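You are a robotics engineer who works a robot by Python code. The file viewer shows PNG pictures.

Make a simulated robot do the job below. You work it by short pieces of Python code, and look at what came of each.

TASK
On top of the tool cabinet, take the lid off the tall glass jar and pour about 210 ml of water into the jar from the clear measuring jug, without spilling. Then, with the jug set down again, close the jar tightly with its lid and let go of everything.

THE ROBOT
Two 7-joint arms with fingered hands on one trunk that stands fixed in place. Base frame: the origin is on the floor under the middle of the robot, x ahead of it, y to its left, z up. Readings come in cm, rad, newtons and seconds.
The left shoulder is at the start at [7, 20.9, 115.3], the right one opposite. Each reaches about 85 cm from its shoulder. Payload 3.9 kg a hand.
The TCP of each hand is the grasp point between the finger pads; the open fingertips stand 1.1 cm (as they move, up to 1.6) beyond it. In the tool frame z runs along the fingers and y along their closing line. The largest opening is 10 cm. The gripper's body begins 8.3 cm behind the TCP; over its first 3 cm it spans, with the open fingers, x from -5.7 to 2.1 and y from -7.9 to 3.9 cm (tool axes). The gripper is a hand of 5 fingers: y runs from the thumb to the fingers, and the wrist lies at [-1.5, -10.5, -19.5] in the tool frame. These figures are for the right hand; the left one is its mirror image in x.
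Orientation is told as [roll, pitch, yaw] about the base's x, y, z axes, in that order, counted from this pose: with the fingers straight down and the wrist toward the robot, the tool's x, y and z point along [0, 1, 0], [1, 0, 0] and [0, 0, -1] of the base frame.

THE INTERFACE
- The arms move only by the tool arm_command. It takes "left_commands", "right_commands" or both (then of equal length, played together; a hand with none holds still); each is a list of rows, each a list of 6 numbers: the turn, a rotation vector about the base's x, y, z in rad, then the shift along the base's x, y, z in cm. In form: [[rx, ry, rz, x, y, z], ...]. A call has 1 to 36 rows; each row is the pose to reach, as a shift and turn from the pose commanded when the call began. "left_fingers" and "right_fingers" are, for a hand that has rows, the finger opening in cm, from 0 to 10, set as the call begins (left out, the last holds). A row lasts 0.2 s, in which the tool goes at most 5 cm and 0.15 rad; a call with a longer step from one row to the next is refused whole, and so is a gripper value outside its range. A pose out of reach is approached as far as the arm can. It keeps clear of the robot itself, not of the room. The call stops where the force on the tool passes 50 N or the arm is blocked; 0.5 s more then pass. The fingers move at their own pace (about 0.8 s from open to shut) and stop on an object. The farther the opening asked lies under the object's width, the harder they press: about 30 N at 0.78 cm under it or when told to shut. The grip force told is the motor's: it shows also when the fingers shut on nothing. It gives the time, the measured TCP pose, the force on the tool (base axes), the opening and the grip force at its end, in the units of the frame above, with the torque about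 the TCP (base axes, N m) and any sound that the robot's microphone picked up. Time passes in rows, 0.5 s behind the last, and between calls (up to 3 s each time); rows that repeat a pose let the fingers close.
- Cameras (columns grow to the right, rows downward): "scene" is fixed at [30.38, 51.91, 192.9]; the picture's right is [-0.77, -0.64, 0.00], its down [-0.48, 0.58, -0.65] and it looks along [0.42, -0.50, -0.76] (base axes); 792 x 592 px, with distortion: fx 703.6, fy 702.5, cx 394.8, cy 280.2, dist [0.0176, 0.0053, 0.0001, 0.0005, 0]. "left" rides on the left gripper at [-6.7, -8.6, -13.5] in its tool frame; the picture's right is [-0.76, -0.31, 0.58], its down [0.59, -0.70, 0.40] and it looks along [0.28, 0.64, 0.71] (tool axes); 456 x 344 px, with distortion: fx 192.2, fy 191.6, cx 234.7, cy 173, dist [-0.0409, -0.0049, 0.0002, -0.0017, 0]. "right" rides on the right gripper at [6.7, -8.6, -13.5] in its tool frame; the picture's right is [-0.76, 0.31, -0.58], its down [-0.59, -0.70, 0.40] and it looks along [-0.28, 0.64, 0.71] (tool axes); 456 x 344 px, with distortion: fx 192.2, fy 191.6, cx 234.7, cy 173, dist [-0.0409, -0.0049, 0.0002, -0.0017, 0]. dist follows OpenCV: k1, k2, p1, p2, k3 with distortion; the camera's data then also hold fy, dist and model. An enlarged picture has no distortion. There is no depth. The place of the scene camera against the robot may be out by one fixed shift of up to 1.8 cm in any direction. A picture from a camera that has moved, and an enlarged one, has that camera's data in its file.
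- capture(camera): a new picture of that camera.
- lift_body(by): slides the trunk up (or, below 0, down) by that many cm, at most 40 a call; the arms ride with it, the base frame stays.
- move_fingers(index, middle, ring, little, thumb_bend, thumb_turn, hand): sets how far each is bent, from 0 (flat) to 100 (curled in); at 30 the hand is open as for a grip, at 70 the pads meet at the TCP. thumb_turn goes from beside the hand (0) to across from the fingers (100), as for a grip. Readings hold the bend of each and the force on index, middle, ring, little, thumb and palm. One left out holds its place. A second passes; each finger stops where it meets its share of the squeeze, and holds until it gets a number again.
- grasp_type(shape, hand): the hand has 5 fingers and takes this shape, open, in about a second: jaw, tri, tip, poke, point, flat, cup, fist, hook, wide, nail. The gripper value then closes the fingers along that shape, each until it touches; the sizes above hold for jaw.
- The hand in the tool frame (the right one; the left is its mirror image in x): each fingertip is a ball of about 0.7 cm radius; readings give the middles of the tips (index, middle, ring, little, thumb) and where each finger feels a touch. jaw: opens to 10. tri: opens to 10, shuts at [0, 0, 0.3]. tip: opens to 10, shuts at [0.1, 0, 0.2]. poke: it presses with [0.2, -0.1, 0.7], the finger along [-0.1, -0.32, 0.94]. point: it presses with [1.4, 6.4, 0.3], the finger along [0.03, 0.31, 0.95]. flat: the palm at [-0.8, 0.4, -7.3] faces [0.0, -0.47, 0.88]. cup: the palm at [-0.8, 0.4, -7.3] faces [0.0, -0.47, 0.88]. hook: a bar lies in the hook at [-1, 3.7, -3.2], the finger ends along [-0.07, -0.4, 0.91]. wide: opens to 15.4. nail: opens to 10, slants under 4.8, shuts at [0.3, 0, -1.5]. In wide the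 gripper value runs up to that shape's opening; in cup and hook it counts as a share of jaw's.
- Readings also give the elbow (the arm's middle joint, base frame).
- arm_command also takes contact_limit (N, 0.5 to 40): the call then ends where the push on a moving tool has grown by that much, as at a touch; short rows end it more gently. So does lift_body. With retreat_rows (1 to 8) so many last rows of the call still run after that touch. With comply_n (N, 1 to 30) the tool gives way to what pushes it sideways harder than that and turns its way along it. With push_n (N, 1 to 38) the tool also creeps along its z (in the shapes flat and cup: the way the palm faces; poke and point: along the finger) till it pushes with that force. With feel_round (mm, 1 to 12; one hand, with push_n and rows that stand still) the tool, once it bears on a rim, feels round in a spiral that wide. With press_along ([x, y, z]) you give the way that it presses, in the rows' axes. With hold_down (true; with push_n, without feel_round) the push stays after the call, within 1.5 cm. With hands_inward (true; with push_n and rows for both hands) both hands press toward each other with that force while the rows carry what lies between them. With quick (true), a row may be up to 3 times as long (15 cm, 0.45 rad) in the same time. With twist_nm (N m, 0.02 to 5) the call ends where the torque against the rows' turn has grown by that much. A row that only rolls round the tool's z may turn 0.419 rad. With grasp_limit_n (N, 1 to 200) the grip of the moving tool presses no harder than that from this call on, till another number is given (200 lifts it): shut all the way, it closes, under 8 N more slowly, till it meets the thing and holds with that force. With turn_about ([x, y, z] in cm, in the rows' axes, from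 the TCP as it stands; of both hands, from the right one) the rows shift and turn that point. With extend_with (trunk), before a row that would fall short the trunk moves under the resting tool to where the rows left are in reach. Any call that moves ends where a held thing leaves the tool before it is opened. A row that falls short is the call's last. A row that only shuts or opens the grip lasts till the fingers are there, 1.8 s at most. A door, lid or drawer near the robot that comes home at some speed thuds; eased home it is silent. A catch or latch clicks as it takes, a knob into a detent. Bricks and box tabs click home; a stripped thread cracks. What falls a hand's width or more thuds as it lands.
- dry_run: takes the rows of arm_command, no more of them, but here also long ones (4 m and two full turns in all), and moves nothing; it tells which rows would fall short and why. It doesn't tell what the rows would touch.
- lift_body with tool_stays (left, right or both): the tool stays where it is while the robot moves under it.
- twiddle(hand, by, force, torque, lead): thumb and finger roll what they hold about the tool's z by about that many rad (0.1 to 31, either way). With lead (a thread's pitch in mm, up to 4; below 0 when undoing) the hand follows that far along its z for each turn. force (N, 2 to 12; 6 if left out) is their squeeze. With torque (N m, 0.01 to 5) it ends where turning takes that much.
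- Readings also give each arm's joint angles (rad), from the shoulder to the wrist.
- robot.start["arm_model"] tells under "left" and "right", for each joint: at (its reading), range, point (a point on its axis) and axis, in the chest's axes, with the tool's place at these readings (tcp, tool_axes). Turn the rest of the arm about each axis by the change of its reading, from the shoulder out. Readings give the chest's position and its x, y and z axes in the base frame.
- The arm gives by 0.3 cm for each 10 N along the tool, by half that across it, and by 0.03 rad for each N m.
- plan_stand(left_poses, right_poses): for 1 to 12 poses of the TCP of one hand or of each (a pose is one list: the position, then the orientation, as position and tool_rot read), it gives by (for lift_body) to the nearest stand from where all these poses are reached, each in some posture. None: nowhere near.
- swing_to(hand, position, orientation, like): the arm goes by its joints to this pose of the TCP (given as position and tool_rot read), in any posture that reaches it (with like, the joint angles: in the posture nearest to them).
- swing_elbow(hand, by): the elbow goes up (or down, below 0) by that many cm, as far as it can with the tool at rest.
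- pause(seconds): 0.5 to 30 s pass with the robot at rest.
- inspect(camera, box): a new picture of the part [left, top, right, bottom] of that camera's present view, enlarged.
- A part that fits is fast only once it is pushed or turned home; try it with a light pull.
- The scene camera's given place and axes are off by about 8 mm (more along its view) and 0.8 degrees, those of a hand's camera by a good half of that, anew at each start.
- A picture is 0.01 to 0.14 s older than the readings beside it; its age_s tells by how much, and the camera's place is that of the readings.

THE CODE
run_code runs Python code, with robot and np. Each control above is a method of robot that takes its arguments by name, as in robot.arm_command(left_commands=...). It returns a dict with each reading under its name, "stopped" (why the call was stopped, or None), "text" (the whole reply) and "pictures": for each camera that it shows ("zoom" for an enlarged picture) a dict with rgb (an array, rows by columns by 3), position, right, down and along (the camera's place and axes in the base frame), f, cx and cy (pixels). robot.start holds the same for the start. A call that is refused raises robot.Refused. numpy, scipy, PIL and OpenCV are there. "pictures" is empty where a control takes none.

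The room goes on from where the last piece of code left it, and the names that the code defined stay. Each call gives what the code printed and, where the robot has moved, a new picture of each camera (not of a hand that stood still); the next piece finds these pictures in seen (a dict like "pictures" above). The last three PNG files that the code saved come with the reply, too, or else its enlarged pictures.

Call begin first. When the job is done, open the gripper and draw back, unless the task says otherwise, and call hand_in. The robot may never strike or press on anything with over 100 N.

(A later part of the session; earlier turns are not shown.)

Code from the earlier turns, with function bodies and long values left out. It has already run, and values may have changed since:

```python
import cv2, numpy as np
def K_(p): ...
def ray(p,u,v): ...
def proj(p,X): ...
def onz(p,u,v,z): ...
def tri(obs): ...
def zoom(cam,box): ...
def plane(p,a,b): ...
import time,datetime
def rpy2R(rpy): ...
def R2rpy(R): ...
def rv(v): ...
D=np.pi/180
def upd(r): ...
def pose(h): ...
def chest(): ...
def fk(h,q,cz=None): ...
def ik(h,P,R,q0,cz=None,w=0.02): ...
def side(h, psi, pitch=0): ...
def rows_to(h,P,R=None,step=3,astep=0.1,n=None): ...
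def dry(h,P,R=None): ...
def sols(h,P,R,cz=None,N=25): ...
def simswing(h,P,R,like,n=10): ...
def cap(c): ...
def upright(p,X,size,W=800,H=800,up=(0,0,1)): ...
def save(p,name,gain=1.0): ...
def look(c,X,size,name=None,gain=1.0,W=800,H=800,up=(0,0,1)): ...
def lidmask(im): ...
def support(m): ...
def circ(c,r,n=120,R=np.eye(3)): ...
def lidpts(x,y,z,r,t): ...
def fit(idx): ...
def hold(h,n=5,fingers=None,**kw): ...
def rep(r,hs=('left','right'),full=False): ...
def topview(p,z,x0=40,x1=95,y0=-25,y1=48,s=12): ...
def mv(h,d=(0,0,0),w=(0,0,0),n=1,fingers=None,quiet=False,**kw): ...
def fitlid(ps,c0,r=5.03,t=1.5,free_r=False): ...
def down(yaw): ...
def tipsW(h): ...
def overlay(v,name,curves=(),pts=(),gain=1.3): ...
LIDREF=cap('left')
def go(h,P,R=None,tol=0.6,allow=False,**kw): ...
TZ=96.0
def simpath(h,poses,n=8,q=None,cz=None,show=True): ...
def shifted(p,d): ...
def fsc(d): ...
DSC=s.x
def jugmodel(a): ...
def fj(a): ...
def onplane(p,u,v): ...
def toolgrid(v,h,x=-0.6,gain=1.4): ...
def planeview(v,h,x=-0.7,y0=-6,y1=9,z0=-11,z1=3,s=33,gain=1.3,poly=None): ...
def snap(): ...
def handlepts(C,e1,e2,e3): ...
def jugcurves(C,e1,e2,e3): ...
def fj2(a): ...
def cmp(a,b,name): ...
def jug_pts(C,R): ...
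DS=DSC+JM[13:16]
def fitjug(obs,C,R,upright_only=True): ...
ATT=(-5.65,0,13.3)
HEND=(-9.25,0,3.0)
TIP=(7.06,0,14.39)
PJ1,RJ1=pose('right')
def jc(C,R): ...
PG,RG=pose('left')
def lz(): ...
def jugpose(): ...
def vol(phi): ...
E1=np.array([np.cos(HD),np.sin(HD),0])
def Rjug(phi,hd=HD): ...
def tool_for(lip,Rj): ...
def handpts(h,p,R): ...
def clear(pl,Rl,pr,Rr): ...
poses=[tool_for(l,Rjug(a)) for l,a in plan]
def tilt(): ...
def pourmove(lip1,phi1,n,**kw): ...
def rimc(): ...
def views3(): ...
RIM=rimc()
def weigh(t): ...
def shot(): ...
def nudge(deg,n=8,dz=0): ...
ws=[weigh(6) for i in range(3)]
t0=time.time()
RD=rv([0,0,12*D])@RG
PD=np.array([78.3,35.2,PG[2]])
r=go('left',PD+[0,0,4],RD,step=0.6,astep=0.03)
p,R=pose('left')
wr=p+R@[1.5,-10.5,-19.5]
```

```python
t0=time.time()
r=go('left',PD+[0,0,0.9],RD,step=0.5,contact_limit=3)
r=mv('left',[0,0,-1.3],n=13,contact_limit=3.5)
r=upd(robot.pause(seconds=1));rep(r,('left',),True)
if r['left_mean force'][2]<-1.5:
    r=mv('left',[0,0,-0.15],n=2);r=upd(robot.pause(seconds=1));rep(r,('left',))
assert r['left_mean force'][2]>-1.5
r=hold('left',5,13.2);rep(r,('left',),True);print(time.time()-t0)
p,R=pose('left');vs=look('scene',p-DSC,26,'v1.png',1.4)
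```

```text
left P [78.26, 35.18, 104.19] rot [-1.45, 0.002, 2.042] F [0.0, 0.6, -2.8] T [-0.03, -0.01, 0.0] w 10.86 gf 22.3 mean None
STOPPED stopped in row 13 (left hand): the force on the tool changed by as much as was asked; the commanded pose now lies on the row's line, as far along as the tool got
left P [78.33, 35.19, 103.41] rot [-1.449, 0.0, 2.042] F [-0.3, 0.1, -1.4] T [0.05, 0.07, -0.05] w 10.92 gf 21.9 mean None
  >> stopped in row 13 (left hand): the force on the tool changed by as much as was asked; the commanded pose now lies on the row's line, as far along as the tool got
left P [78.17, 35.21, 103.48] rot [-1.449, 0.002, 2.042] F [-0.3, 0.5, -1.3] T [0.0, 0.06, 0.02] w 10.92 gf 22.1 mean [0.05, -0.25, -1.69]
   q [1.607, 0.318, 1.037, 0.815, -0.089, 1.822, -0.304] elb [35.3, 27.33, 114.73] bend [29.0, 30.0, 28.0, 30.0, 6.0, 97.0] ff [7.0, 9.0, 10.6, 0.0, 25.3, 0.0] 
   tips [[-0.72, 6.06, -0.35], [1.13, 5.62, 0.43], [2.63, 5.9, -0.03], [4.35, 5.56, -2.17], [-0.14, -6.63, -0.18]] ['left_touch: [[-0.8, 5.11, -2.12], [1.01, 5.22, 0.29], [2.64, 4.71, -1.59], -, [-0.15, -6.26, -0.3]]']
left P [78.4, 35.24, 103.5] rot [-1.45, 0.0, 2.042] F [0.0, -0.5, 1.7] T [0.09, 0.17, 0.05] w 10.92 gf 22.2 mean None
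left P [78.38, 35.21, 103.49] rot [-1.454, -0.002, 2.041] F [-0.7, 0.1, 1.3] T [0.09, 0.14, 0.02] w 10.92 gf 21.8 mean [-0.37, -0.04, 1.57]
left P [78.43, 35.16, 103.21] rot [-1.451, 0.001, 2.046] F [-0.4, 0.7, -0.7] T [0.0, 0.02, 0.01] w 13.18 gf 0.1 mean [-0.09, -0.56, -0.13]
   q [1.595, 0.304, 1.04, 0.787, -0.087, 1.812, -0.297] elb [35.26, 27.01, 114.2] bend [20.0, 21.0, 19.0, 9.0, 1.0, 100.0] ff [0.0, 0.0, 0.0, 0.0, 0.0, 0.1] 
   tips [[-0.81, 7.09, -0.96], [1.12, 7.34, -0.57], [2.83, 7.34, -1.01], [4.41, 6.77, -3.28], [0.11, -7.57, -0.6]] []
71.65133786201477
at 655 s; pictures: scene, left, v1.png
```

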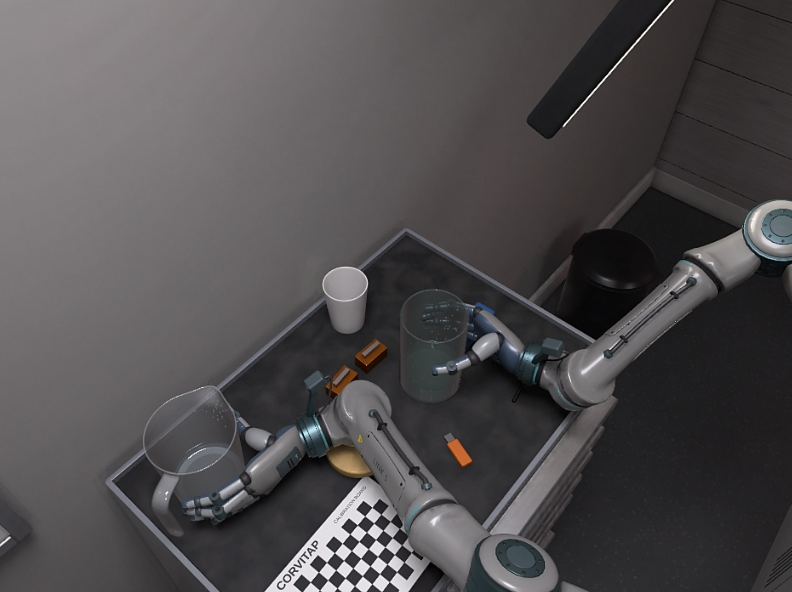

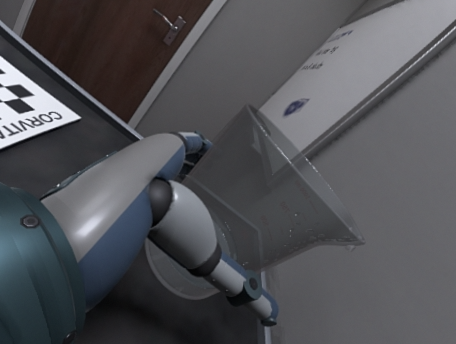

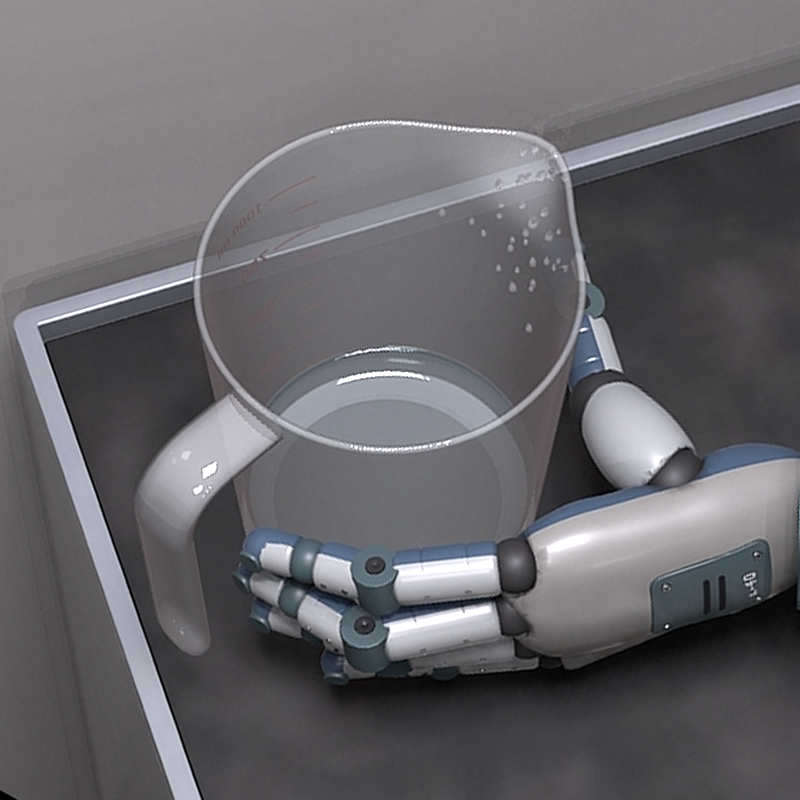

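```python
t0=time.time()
C4,RJ4=fitjug([(shifted(vs,DS),[(197,285),(583,285),(390,449),(390,122),(255,412),(525,400),(255,175)],[],[(ATT,(257,418)),(HEND,(187,643)),(TIP,(548,143))])],np.array([78.4,35.2,TZ]),rv([0,0,-64*D]))
th4=np.arctan2(RJ4[1,0],RJ4[0,0]);print(C4,th4/D)
p,R=pose('left');zb=R[:,2]*[1,1,0];zb/=np.linalg.norm(zb)
r=go('left',p-8.5*zb+[0,0,1.5],R,step=0.6,contact_limit=2.5)
r=go('left',[64,33,109],side('left',-5,5),step=1.0,astep=0.06,contact_limit=3)
r=upd(robot.grasp_type(shape='jaw',hand='left'));r=hold('left',4,5.5)
PH=C4+RJ4@[-9.33,0,10.2];print(PH)
for psi in(th4/D,):
    q=simpath('left',[(PH-6*RJ4[:,0]+[-2,0,1],side('left',psi,5)),(PH,side('left',psi,5)),(C4+rv([0,0,50*D])@RJ4@[-9.33,0,10.2],side('left',psi+50,5))],n=2)
print(time.time()-t0)
```

```text
rms 0.09043000689669163 0.1414007244487491
[78.54 35.32 96.  ] -64.36518733487632
left P [70.92, 31.31, 104.56] rot [-1.453, 0.004, 2.044] F [-0.5, 0.7, -0.5] T [0.03, 0.0, 0.02] w 13.15 gf 0.2 mean None
left P [63.9, 33.04, 109.02] rot [-1.483, 0.007, 1.486] F [0.3, 0.4, -0.3] T [-0.03, 0.01, 0.0] w 13.15 gf 0.1 mean None
[ 74.51  43.73 106.2 ]
[ 2.09  1.47  0.83  1.76 -0.55  0.4   0.35] e0.00 elb [ 12.48  49.25 116.13] wr [ 44.88  43.51 108.34]
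[ 1.43  1.05  1.48  0.58  0.48 -1.11  0.09] e0.00 elb [ 23.76  44.36 112.8 ] wr [ 51.97  62.22 107.42]
[ 1.43  0.99  1.48  0.58  0.47 -1.05  0.05] e0.00 elb [ 25.13  43.29 112.54] wr [ 54.27  59.51 106.92]
[ 1.42  0.91  1.48  0.54  0.47 -1.    0.03] e0.00 elb [ 26.83  41.77 112.18] wr [ 56.56  56.81 106.42]
[ 0.85  1.26  2.21  1.48 -0.25  0.14 -0.06] e0.00 elb [ 16.63  47.5  109.43] wr [ 50.22  44.95 106.42]
[ 0.85  1.21  2.15  1.81 -0.49  1.09 -0.35] e0.00 elb [ 17.53  46.93 108.47] wr [ 47.95  32.3  106.42]
58.01034641265869
at 666 s; pictures: scene, left
```

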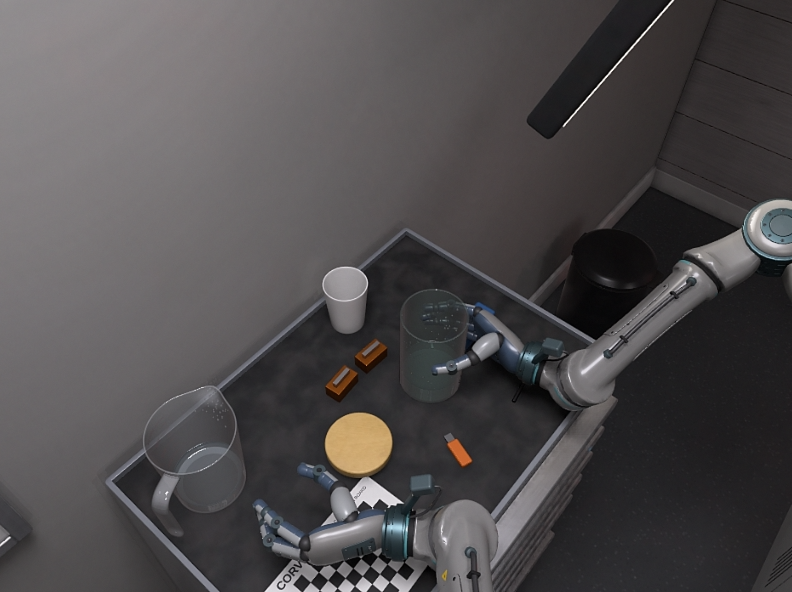

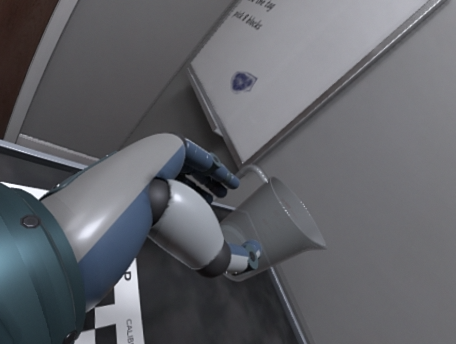

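```python
t0=time.time()
RC=side('left',th4/D+73,4);PHc=C4+RJ4@[-9.33,0,9.8];wdir=RJ4[:,1];rad=RJ4[:,0]
PC=PHc-RC@[0,-0.1,-0.4]
r=go('left',PC-6*wdir,RC,step=1.0,astep=0.05,contact_limit=3,fingers=1.7)
r=upd(robot.move_fingers(hand='left',index=48,middle=48,ring=48,little=48))
r=go('left',PC-2.2*wdir,RC,step=0.6,contact_limit=2.5);rep(r,('left',),True)
vs=look('scene',PHc-DSC,20);overlay(shifted(vs,DS),'v1.png',jc(C4,RJ4),tipsW('left'),1.4)
vl=look('left',PHc,16);overlay(vl,'v2.png',jc(C4,RJ4),tipsW('left'),1.5);print(time.time()-t0)
```

```text
left P [69.6, 41.48, 105.77] rot [-1.497, -0.009, 1.717] F [-0.1, 0.4, 1.1] T [0.02, 0.02, 0.0] w 1.9 gf 0.1 mean None
left P [72.82, 42.78, 105.81] rot [-1.504, 0.0, 1.729] F [0.0, 0.0, 0.0] T [-0.02, 0.03, 0.03] w 3.68 gf 0.1 mean None
left P [72.82, 42.78, 105.81] rot [-1.504, 0.0, 1.729] F [0.0, 0.0, 0.0] T [-0.02, 0.03, 0.03] w 3.68 gf 0.1 mean None
   q [1.881, 0.874, 0.855, 1.503, -0.274, 1.555, -0.049] elb [26.61, 41.42, 119.54] bend [48.0, 48.0, 48.0, 48.0, 63.0, 100.0] ff [0.0, 0.1, 0.1, 0.1, 0.1, 0.0] 
   tips [[-0.62, 3.51, 0.39], [1.15, 3.43, 0.43], [2.77, 3.38, 0.05], [4.23, 3.56, -1.26], [-0.05, -1.68, 0.23]] []
46.56655144691467
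at 674 s; pictures: scene, left, v1.png, v2.png
```

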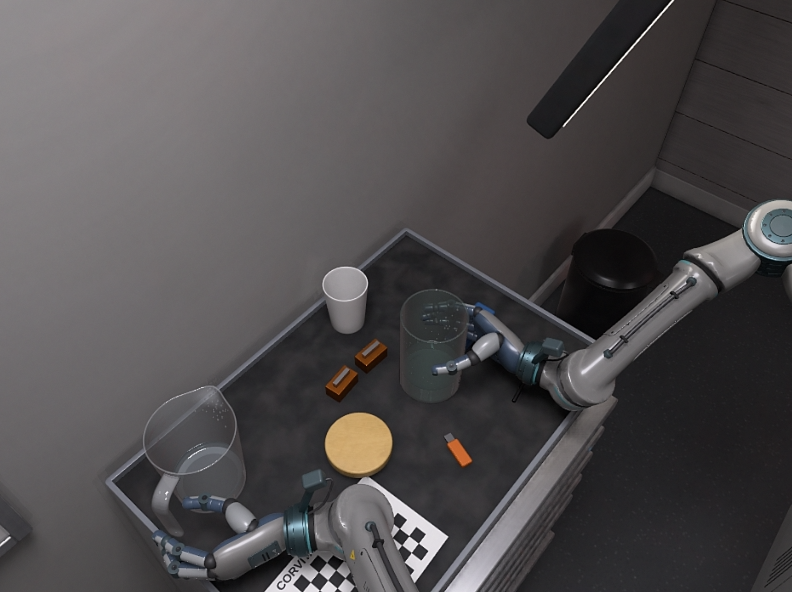

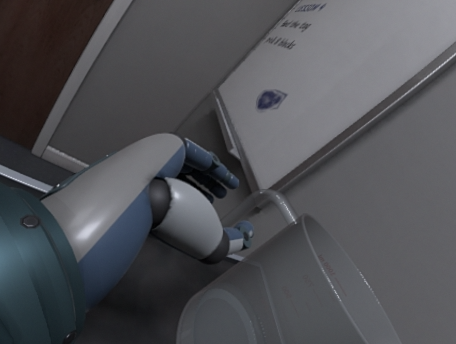

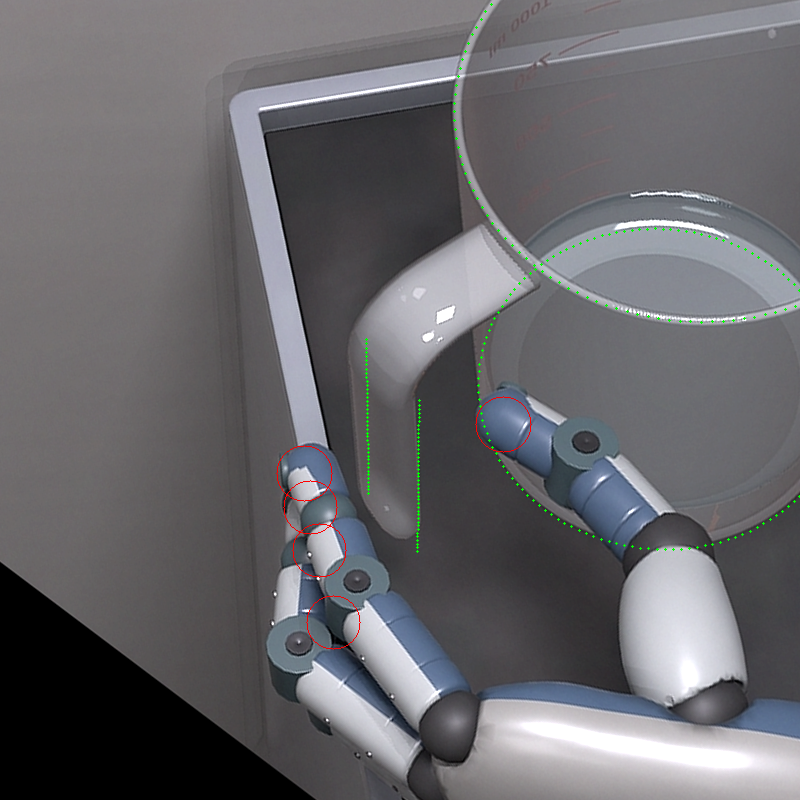

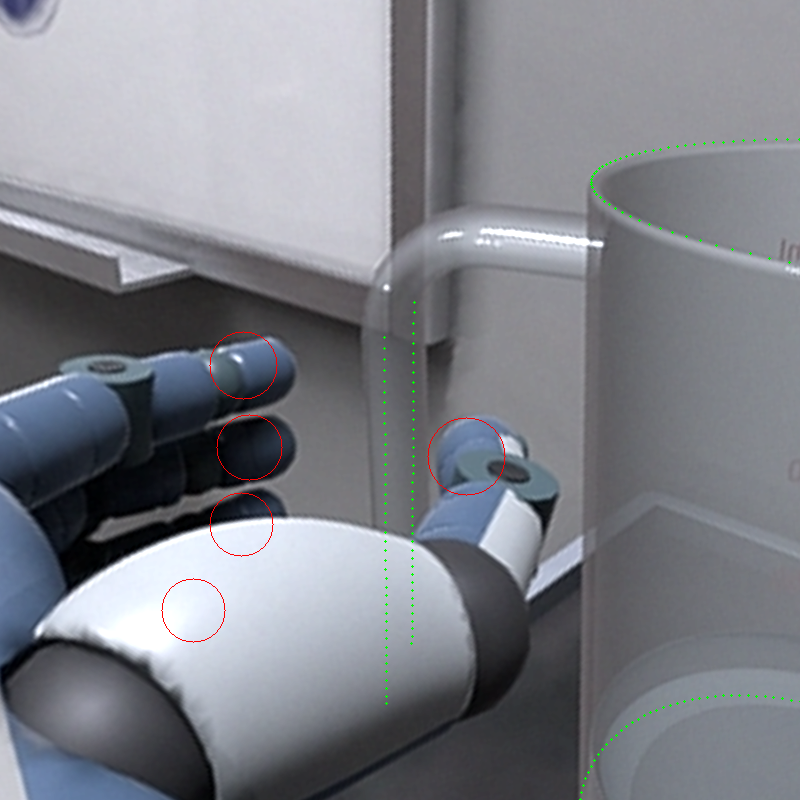

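```python
t0=time.time()
r=go('left',PC,RC,step=0.35,contact_limit=2.5)
r=hold('left',7,0,grasp_limit_n=9);rep(r,('left',),True)
def swivel(deg,shift,Cc,n):
    p=pose('left')[0]
    r=upd(robot.arm_command(left_commands=[[float(x) for x in np.r_[0,0,deg*D,shift[0],shift[1],0]*(i+1)/n] for i in range(n)],turn_about=[float(Cc[0]-p[0]),float(Cc[1]-p[1]),0.],contact_limit=6));rep(r,('left',),True)
swivel(20,[0.5,0.5],C4,14)
Ce=C4+[0.5,0.5,0];vs=look('scene',Ce+[-1,2,8]-DSC,26);overlay(shifted(vs,DS),'v1.png',jc(Ce,rv([0,0,20*D])@RJ4),tipsW('left'),1.4);print(time.time()-t0)
```

```text
left P [75.02, 44.07, 105.87] rot [-1.505, -0.001, 1.721] F [1.6, 0.3, 0.4] T [0.0, -0.03, -0.02] w 3.68 gf 0.0 mean None
left P [75.05, 44.08, 105.82] rot [-1.501, 0.001, 1.718] F [-0.2, 0.5, -0.1] T [0.01, 0.03, -0.01] w 0.57 gf 9.0 mean [0.06, -0.05, 0.0]
   q [1.84, 0.834, 0.881, 1.384, -0.232, 1.456, -0.019] elb [27.61, 40.69, 118.94] bend [68.0, 68.0, 68.0, 71.0, 68.0, 100.0] ff [3.5, 3.3, 0.4, 0.1, 6.8, 0.0] 
   tips [[-0.64, 1.0, 0.33], [1.05, 1.0, 0.36], [2.66, 0.99, 0.0], [4.25, 0.83, -1.2], [-0.01, -0.88, 0.09]] ['left_touch: [[-0.58, 0.51, 0.01], [1.11, 0.54, 0.26], [2.74, 0.42, 0.2], -, [0.08, -0.43, -0.07]]']
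left P [72.73, 42.81, 105.93] rot [-1.502, 0.001, 2.063] F [-0.3, 0.2, -0.3] T [0.04, 0.01, -0.04] w 0.41 gf 9.3 mean None
   q [1.827, 0.6, 0.831, 1.241, -0.122, 1.909, -0.188] elb [31.38, 35.42, 119.53] bend [68.0, 68.0, 68.0, 71.0, 69.0, 100.0] ff [3.6, 3.8, 0.7, 0.1, 7.2, 0.0] 
   tips [[-0.64, 1.0, 0.33], [1.12, 0.85, 0.38], [2.66, 0.99, 0.0], [4.25, 0.83, -1.2], [-0.01, -0.88, 0.09]] ['left_touch: [[-0.6, 0.56, -0.12], [1.13, 0.4, 0.23], [2.72, 0.38, 0.04], -, [-0.05, -0.29, 0.12]]']
35.90142011642456
at 682 s; pictures: scene, left, v1.png
```

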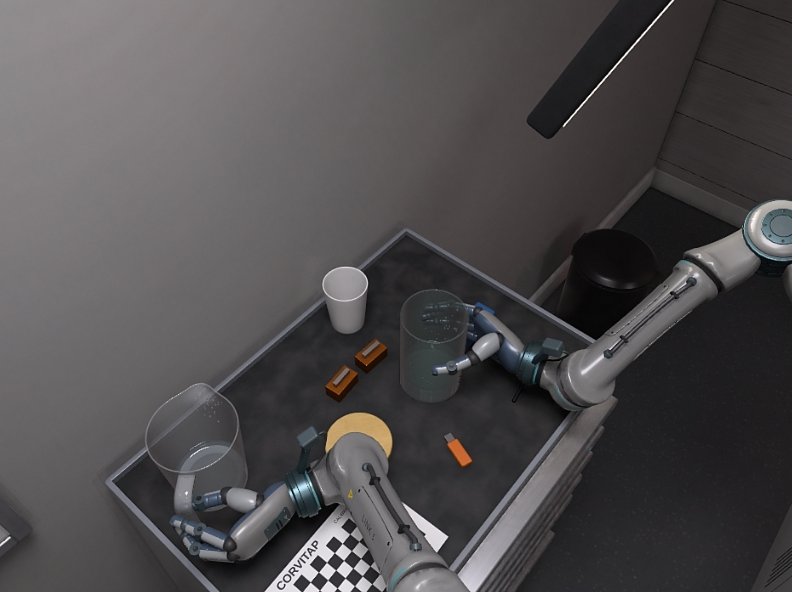

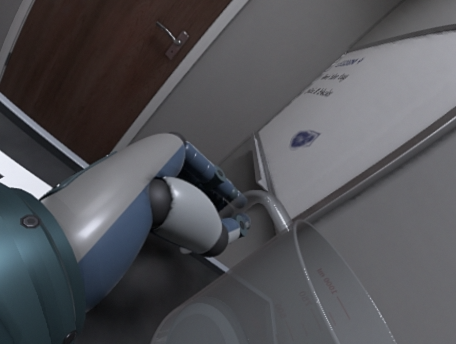

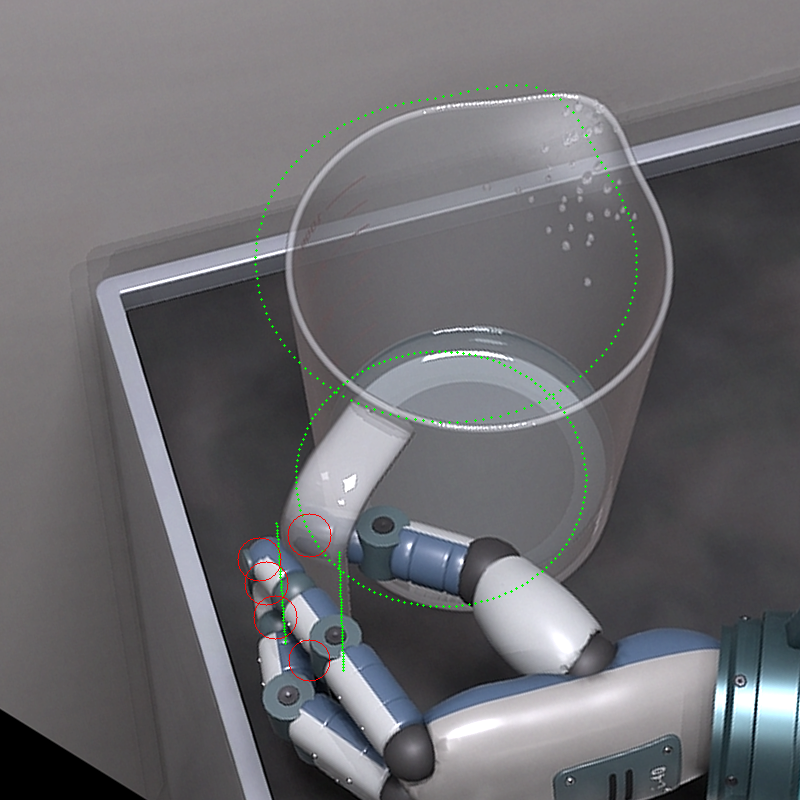

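```python
t0=time.time()
swivel(25,[0.5,1.3],np.array([78.6,35.0]),17)
r=hold('left',4,1.7);r=upd(robot.move_fingers(hand='left',index=48,middle=48,ring=48,little=48));rep(r,('left',),True)
Ce=np.array([79.1,36.3,TZ]);vs=look('scene',Ce+[-1,2,8]-DSC,26);overlay(shifted(vs,DS),'v1.png',jc(Ce,rv([0,0,-25*D])),tipsW('left'),1.4);print(time.time()-t0)
```

```text
left P [70.4, 40.94, 105.73] rot [-1.496, 0.004, 2.499] F [0.0, -0.4, 1.7] T [0.02, 0.03, -0.03] w 0.39 gf 9.0 mean None
   q [1.682, 0.23, 0.761, 0.693, 0.051, 2.274, -0.464] elb [35.7, 25.34, 116.23] bend [68.0, 69.0, 68.0, 71.0, 69.0, 100.0] ff [2.6, 4.1, 0.8, 0.0, 7.6, 0.1] 
   tips [[-0.64, 1.0, 0.33], [1.12, 0.85, 0.38], [2.66, 0.99, 0.0], [4.25, 0.83, -1.2], [-0.01, -0.88, 0.09]] ['left_touch: [[-0.63, 0.55, -0.15], [1.1, 0.45, 0.18], [2.75, 0.46, 0.07], -, [0.03, -0.32, 0.15]]']
left P [70.42, 40.94, 105.7] rot [-1.496, 0.004, 2.499] F [-0.2, -0.7, 0.1] T [0.01, 0.03, 0.0] w 2.63 gf 0.1 mean [-0.01, -0.12, -0.14]
   q [1.681, 0.23, 0.763, 0.691, 0.051, 2.274, -0.463] elb [35.54, 25.31, 116.14] bend [54.0, 54.0, 52.0, 51.0, 63.0, 100.0] ff [0.0, 0.0, 0.0, 0.0, 0.1, 0.1] 
   tips [[-0.45, 2.52, 0.51], [1.11, 2.8, 0.33], [2.79, 3.05, 0.05], [4.14, 3.35, -1.3], [-0.03, -1.7, 0.29]] []
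32.16879177093506
at 689 s; pictures: scene, left, v1.png
```

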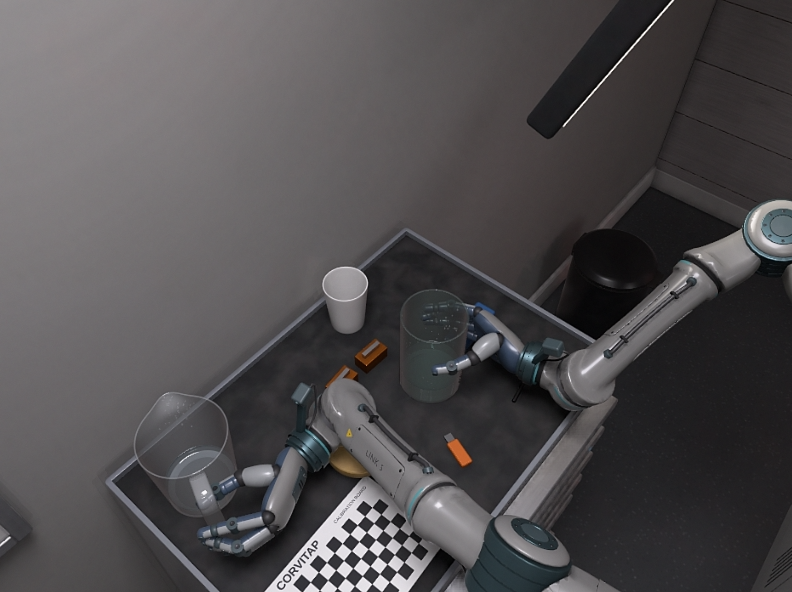

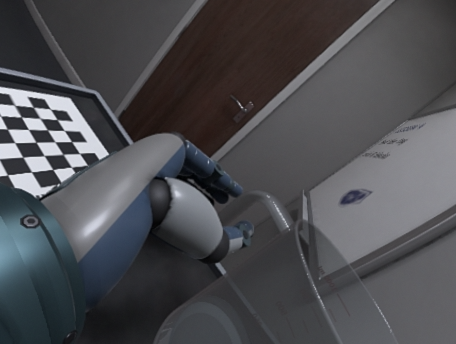

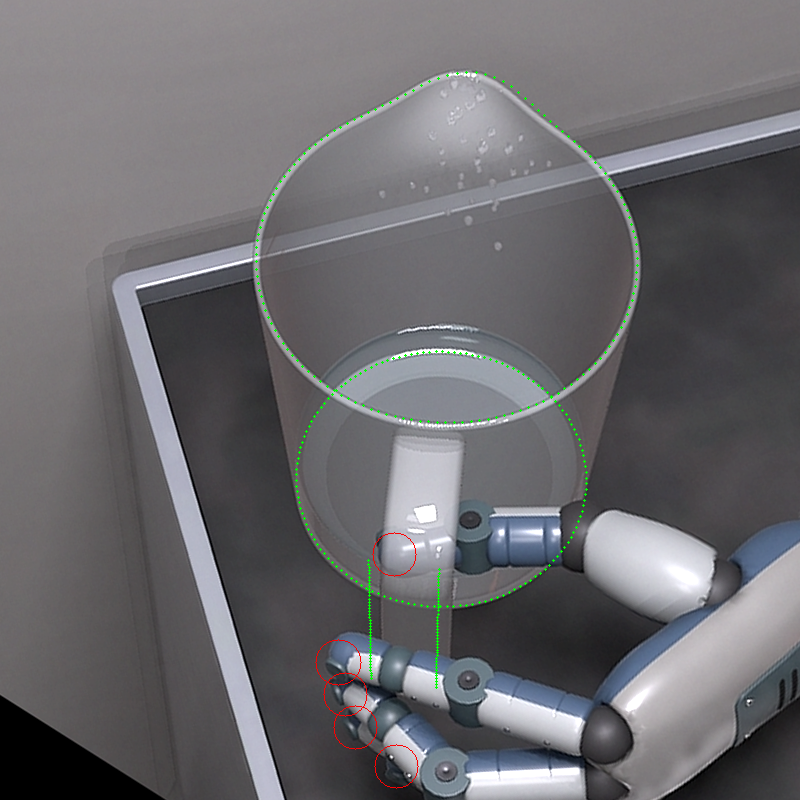

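```python
t0=time.time()
h5=-22.5*D;rad=np.array([np.cos(h5),np.sin(h5),0]);wdir=np.array([-np.sin(h5),np.cos(h5),0])
p,R=pose('left')
r=go('left',p-3.2*wdir,R,step=0.4,contact_limit=2.5)
r=go('left',p-3.7*wdir-4.5*rad+[0,0,2],R,step=0.7,contact_limit=2.5)
q=simpath('left',[([63,34,116],side('left',5,10)),([64,24,118],down(12))],n=3)
r=go('left',[63,34,116],side('left',5,10),step=1.5,astep=0.08)
print(time.time()-t0)
```

```text
left P [69.26, 37.78, 105.82] rot [-1.496, 0.002, 2.498] F [-0.6, 0.0, -1.0] T [-0.04, 0.0, 0.01] w 4.25 gf 0.1 mean None
left P [64.74, 39.33, 107.63] rot [-1.496, 0.004, 2.498] F [-0.1, 0.2, 0.5] T [0.02, 0.01, -0.01] w 4.31 gf 0.1 mean None
[ 2.13  0.53  0.66  1.59 -0.06  2.38 -0.36] e0.00 elb [ 30.15  33.87 126.95] wr [ 54.95  17.33 110.97]
[ 2.28  0.75  0.68  1.87 -0.13  2.16 -0.36] e0.00 elb [ 25.63  39.02 128.05] wr [ 49.17  18.93 114.4 ]
[ 2.39  1.    0.72  2.06 -0.14  1.86 -0.42] e0.00 elb [ 20.43  44.   126.38] wr [ 44.53  21.83 117.92]
[ 2.54  1.14  0.76  2.07  0.26  1.42 -1.03] e0.00 elb [ 16.75  46.15 125.45] wr [ 43.12  25.02 123.92]
[ 2.53  1.03  0.88  1.84  0.86  1.26 -1.87] e0.00 elb [ 18.22  44.36 127.93] wr [ 46.47  26.09 131.33]
[ 2.41  0.73  0.99  1.42  1.27  1.47 -2.77] e0.00 elb [ 23.7   38.24 131.37] wr [ 53.4   23.28 137.5 ]
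left P [63.15, 33.99, 116.04] rot [-1.404, -0.002, 1.665] F [0.0, -0.8, 0.0] T [0.02, 0.01, 0.02] w 4.32 gf 0.0 mean None
29.5847647190094
at 696 s; pictures: scene, left
```

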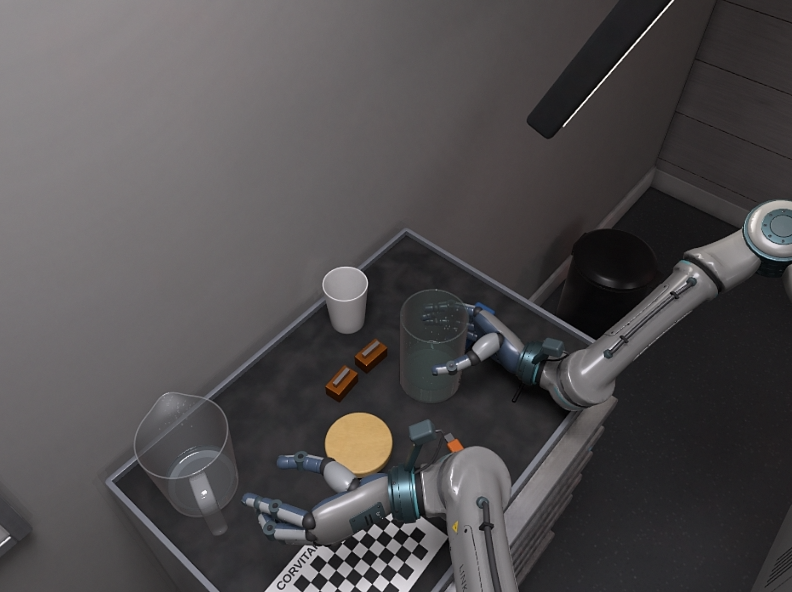

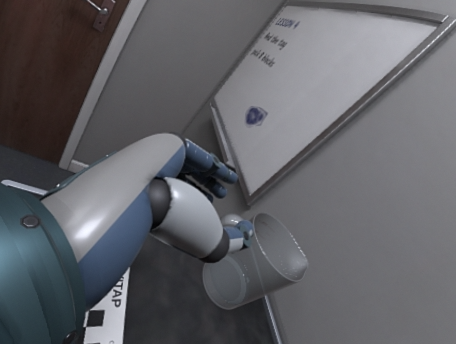

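```python
t0=time.time()
r=go('left',[64,22,116],down(14),step=2,astep=0.09)
r=upd(robot.grasp_type(shape='wide',hand='left'));rep(r,('left',),True)
vl=look('left',[65.2,18.3,98],16,'v1.png');L1=fitlid([vl],[65.2,18.3,98.4],r=4.93)
print('on z',onz(vl,*proj(vl,L1[:3])[0],98.4))
RLd=down(14);PLp=np.array([65.3,18.3,97.9])
r=go('left',PLp+[0,0,3.5],RLd,step=1.3,contact_limit=3,fingers=12)
vl=look('left',[65.2,18.3,98],16);overlay(vl,'v2.png',[circ([65.3,18.3,98.4],4.93)],tipsW('left'),1.5)
vs=look('scene',np.array([65.2,18.3,98])-DSC,20);overlay(shifted(vs,DSC),'v3.png',[circ([65.3,18.3,98.4],4.93)],tipsW('left'),1.2);print(time.time()-t0)
```

```text
left P [63.9, 21.94, 116.01] rot [0.004, 0.01, 0.242] F [0.2, 0.5, 0.4] T [0.0, -0.01, -0.01] w 4.32 gf 0.1 mean None
left P [63.88, 21.97, 116.03] rot [0.003, 0.009, 0.242] F [0.3, 0.1, -1.2] T [0.0, 0.0, 0.0] w 15.13 gf 0.1 mean None
   q [2.456, 0.665, 0.883, 1.457, 1.344, 1.391, -2.641] elb [23.54, 36.9, 132.53] bend [12.0, 15.0, 13.0, 2.0, 0.0, 100.0] ff [0.1, 0.1, 0.0, 0.0, 0.1, 0.0] 
   tips [[-0.57, 8.13, -1.84], [1.12, 8.14, -1.37], [2.75, 8.07, -1.66], [4.59, 7.18, -3.73], [0.08, -8.37, -1.19]] []
lid [64.86 18.44 98.39] rms 0.041
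on z [64.86 18.43 98.4 ]
left P [65.35, 18.4, 101.47] rot [-0.001, -0.004, 0.253] F [0.7, 0.6, -0.5] T [0.0, -0.03, -0.03] w 11.98 gf 0.0 mean None
59.62259483337402
at 708 s; pictures: scene, left, v1.png, v2.png, v3.png
```

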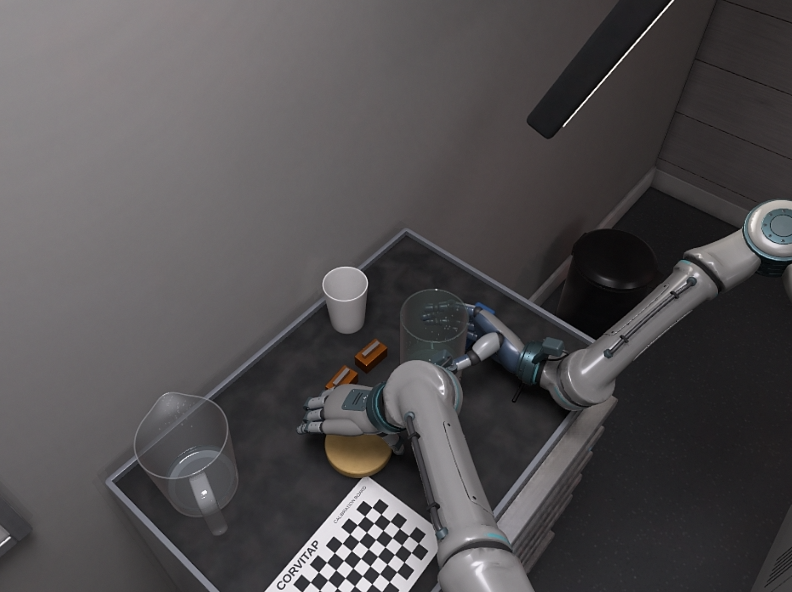

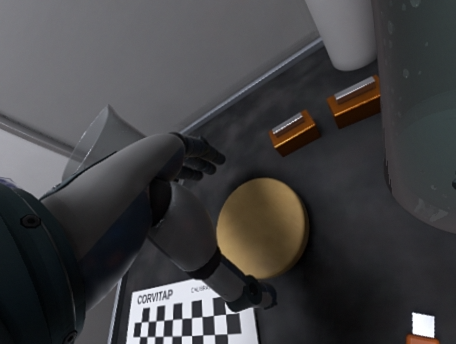

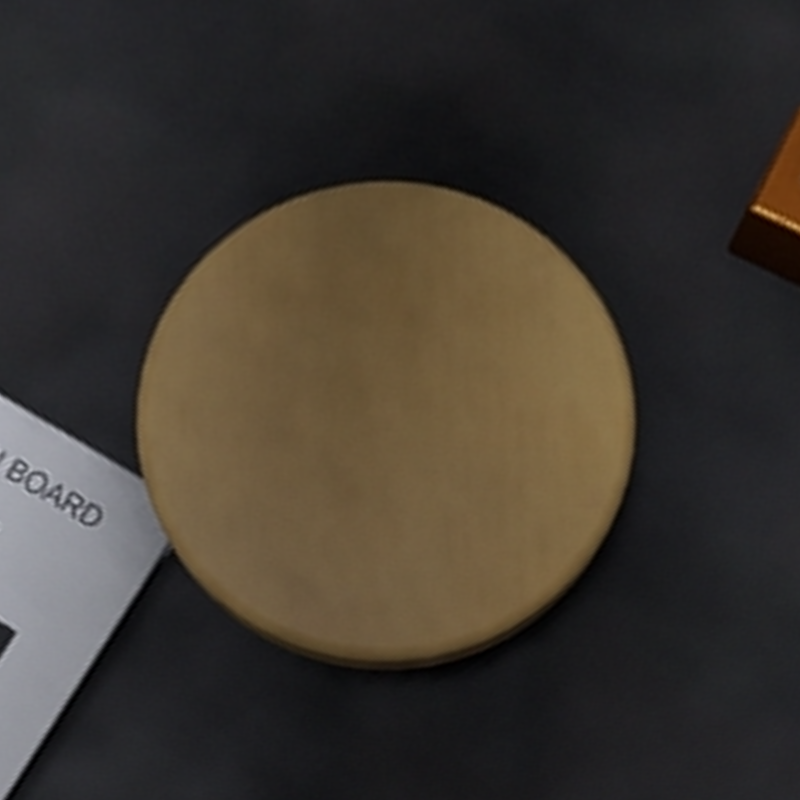

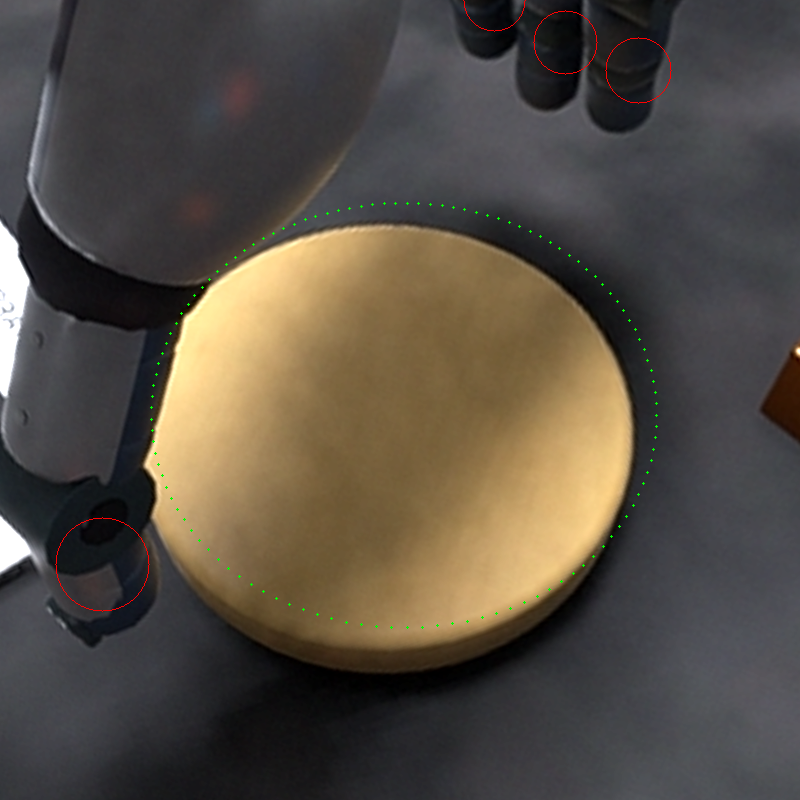

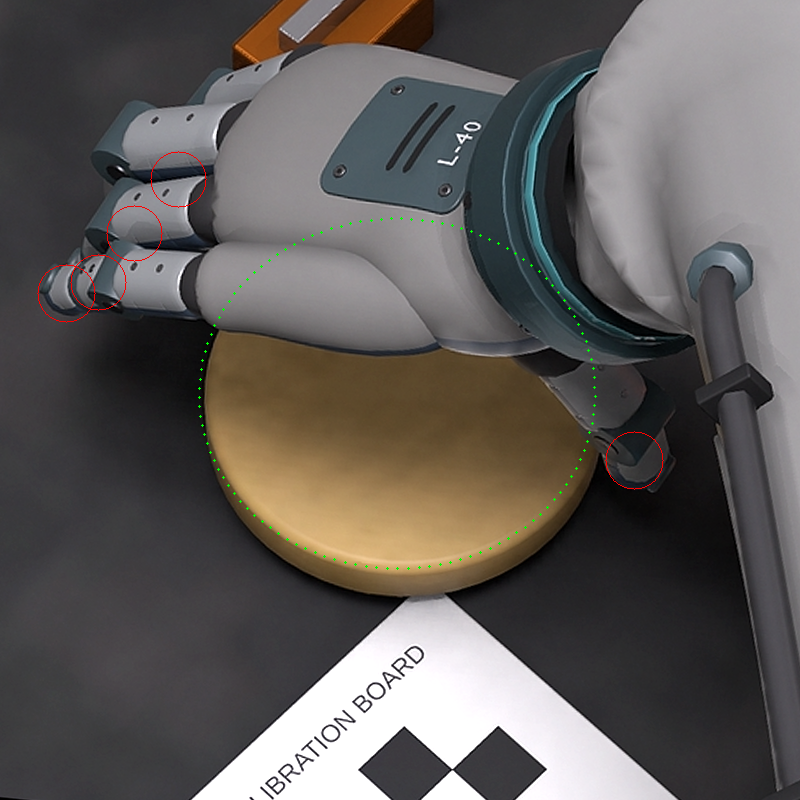

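```python
t0=time.time()
PLp=np.array([65.15,18.25,97.9])-0.25*RLd[:,0]
r=go('left',PLp,RLd,step=0.5,contact_limit=3)
r=hold('left',7,0,grasp_limit_n=7);rep(r,('left',),True)
r=hold('left',4,0,grasp_limit_n=24);rep(r,('left',),True)
p=cap('left');cmp({'rgb':cv2.resize(LIDREF['rgb'][120:320,170:330],None,fx=2,fy=2,interpolation=cv2.INTER_CUBIC)},{'rgb':cv2.resize(p['rgb'][120:320,170:330],None,fx=2,fy=2,interpolation=cv2.INTER_CUBIC)},'v1.png');print(time.time()-t0)
```

```text
left P [65.21, 17.92, 97.83] rot [-0.001, -0.004, 0.244] F [0.3, -0.4, -0.2] T [0.02, 0.04, 0.03] w 11.98 gf 0.1 mean None
left P [65.22, 17.92, 97.88] rot [-0.003, -0.004, 0.244] F [-0.5, -0.5, 1.4] T [0.01, 0.0, 0.02] w 9.77 gf 6.9 mean [0.26, -0.08, 0.51]
   q [2.155, 0.635, 0.843, 1.609, 1.089, 1.103, -2.157] elb [28.76, 36.09, 126.93] bend [31.0, 34.0, 37.0, 37.0, 31.0, 98.0] ff [3.7, 2.1, 0.4, 0.0, 5.9, 0.1] 
   tips [[-0.61, 5.43, 0.04], [1.08, 5.15, 0.39], [2.74, 4.82, -0.09], [4.26, 4.8, -1.84], [0.04, -5.7, 0.32]] ['left_touch: [[-0.62, 4.71, -0.72], [0.94, 4.66, 0.37], [2.37, 4.3, -0.23], -, [0.1, -5.08, 0.27]]']
left P [65.24, 18.02, 97.8] rot [-0.001, -0.003, 0.244] F [0.8, 0.3, 1.3] T [0.03, 0.09, -0.01] w 9.63 gf 24.0 mean [0.44, -0.37, 1.41]
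   q [2.155, 0.634, 0.843, 1.607, 1.089, 1.103, -2.161] elb [28.54, 36.26, 127.1] bend [34.0, 34.0, 38.0, 39.0, 31.0, 98.0] ff [12.7, 7.8, 2.0, 0.0, 21.8, 0.0] 
   tips [[-0.6, 5.3, 0.06], [1.08, 5.15, 0.39], [2.81, 4.74, 0.09], [4.28, 4.71, -1.78], [-0.06, -5.56, 0.27]] ['left_touch: [[-0.67, 4.7, -0.69], [1.01, 4.7, 0.3], [2.52, 4.3, -0.24], -, [0.15, -5.05, 0.23]]']
27.722389459609985
at 714 s; pictures: scene, left, v1.png
```

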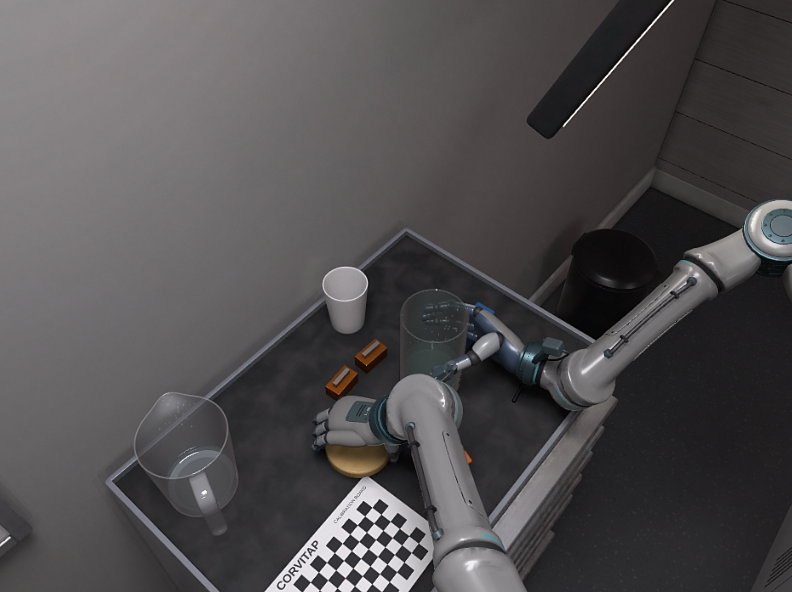

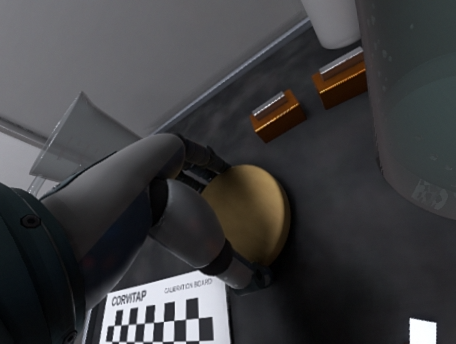

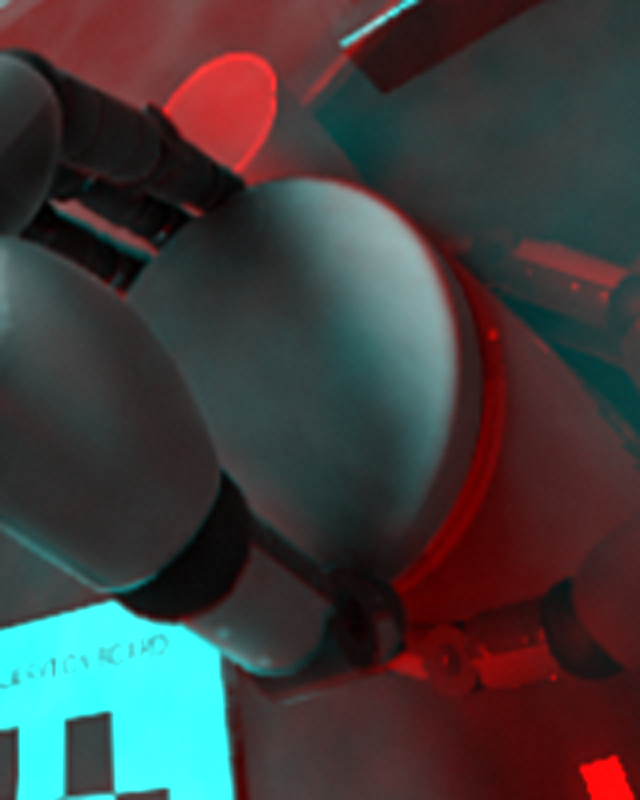

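```python
t0=time.time()
p,R=pose('left')
r=go('left',p+[0,0,2],R,step=0.5)
r=go('left',[65,17,117.5],down(10),step=1.6)
RLc=down(0);JC2=pose('right')[0][:2]+np.array([64.22,3.68])-PJ1[:2];print(JC2)
LOFF=np.array([0.25,-0.2,0]);PLc=np.r_[JC2,113.3]-RLc@LOFF
dry('left',PLc+[0,0,4],RLc)
r=go('left',PLc+[0,0,4],RLc,step=1.3,astep=0.04)
r=go('left',PLc+[0,0,1.7],RLc,step=0.4,contact_limit=2.5);rep(r,('left',),True)
X=np.r_[JC2,112.8]
vr=look('right',X,13,'v1.png',1.6);vl=look('left',X,15,'v2.png',1.7);vs=look('scene',X-DSC,15,'v3.png',1.4);print(time.time()-t0)
```

```text
left P [65.23, 18.0, 99.86] rot [-0.001, -0.004, 0.244] F [0.7, -0.1, -1.3] T [0.02, 0.0, -0.03] w 9.63 gf 23.7 mean None
left P [64.95, 17.03, 117.48] rot [0.002, -0.001, 0.173] F [0.4, -0.4, -0.2] T [0.01, 0.0, -0.03] w 9.64 gf 24.2 mean None
[64.41  1.1 ]
every row is in reach
left fingertips at the last pose, as now bent (base frame): [[69.9, 0.0, 117.2], [69.8, 1.8, 116.9], [69.3, 3.4, 117.3], [69.3, 5.0, 119.1], [59.1, 0.8, 117.0]]
left P [64.61, 0.83, 117.24] rot [-0.001, 0.003, 0.001] F [-0.5, -0.4, -0.4] T [0.0, 0.02, 0.0] w 9.68 gf 24.2 mean None
left P [64.58, 0.69, 115.17] rot [-0.003, 0.002, 0.001] F [-0.1, -0.7, -1.0] T [0.0, -0.01, 0.01] w 9.6 gf 23.7 mean None
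left P [64.58, 0.69, 115.17] rot [-0.003, 0.002, 0.001] F [-0.1, -0.7, -1.0] T [0.0, -0.01, 0.01] w 9.6 gf 23.7 mean None
   q [2.283, 0.251, 1.079, 1.255, 1.417, 1.349, -2.585] elb [29.6, 25.65, 132.99] bend [33.0, 34.0, 38.0, 39.0, 32.0, 98.0] ff [10.5, 8.6, 3.8, 0.0, 21.9, 0.0] 
   tips [[-0.56, 5.3, 0.11], [1.08, 5.15, 0.39], [2.77, 4.72, 0.12], [4.28, 4.71, -1.78], [0.0, -5.47, 0.26]] ['left_touch: [[-0.52, 4.7, -0.77], [1.0, 4.69, 0.46], [2.52, 4.37, -0.15], -, [0.08, -5.14, 0.32]]']
46.45461964607239
at 723 s; pictures: scene, left, v1.png, v2.png, v3.png
```

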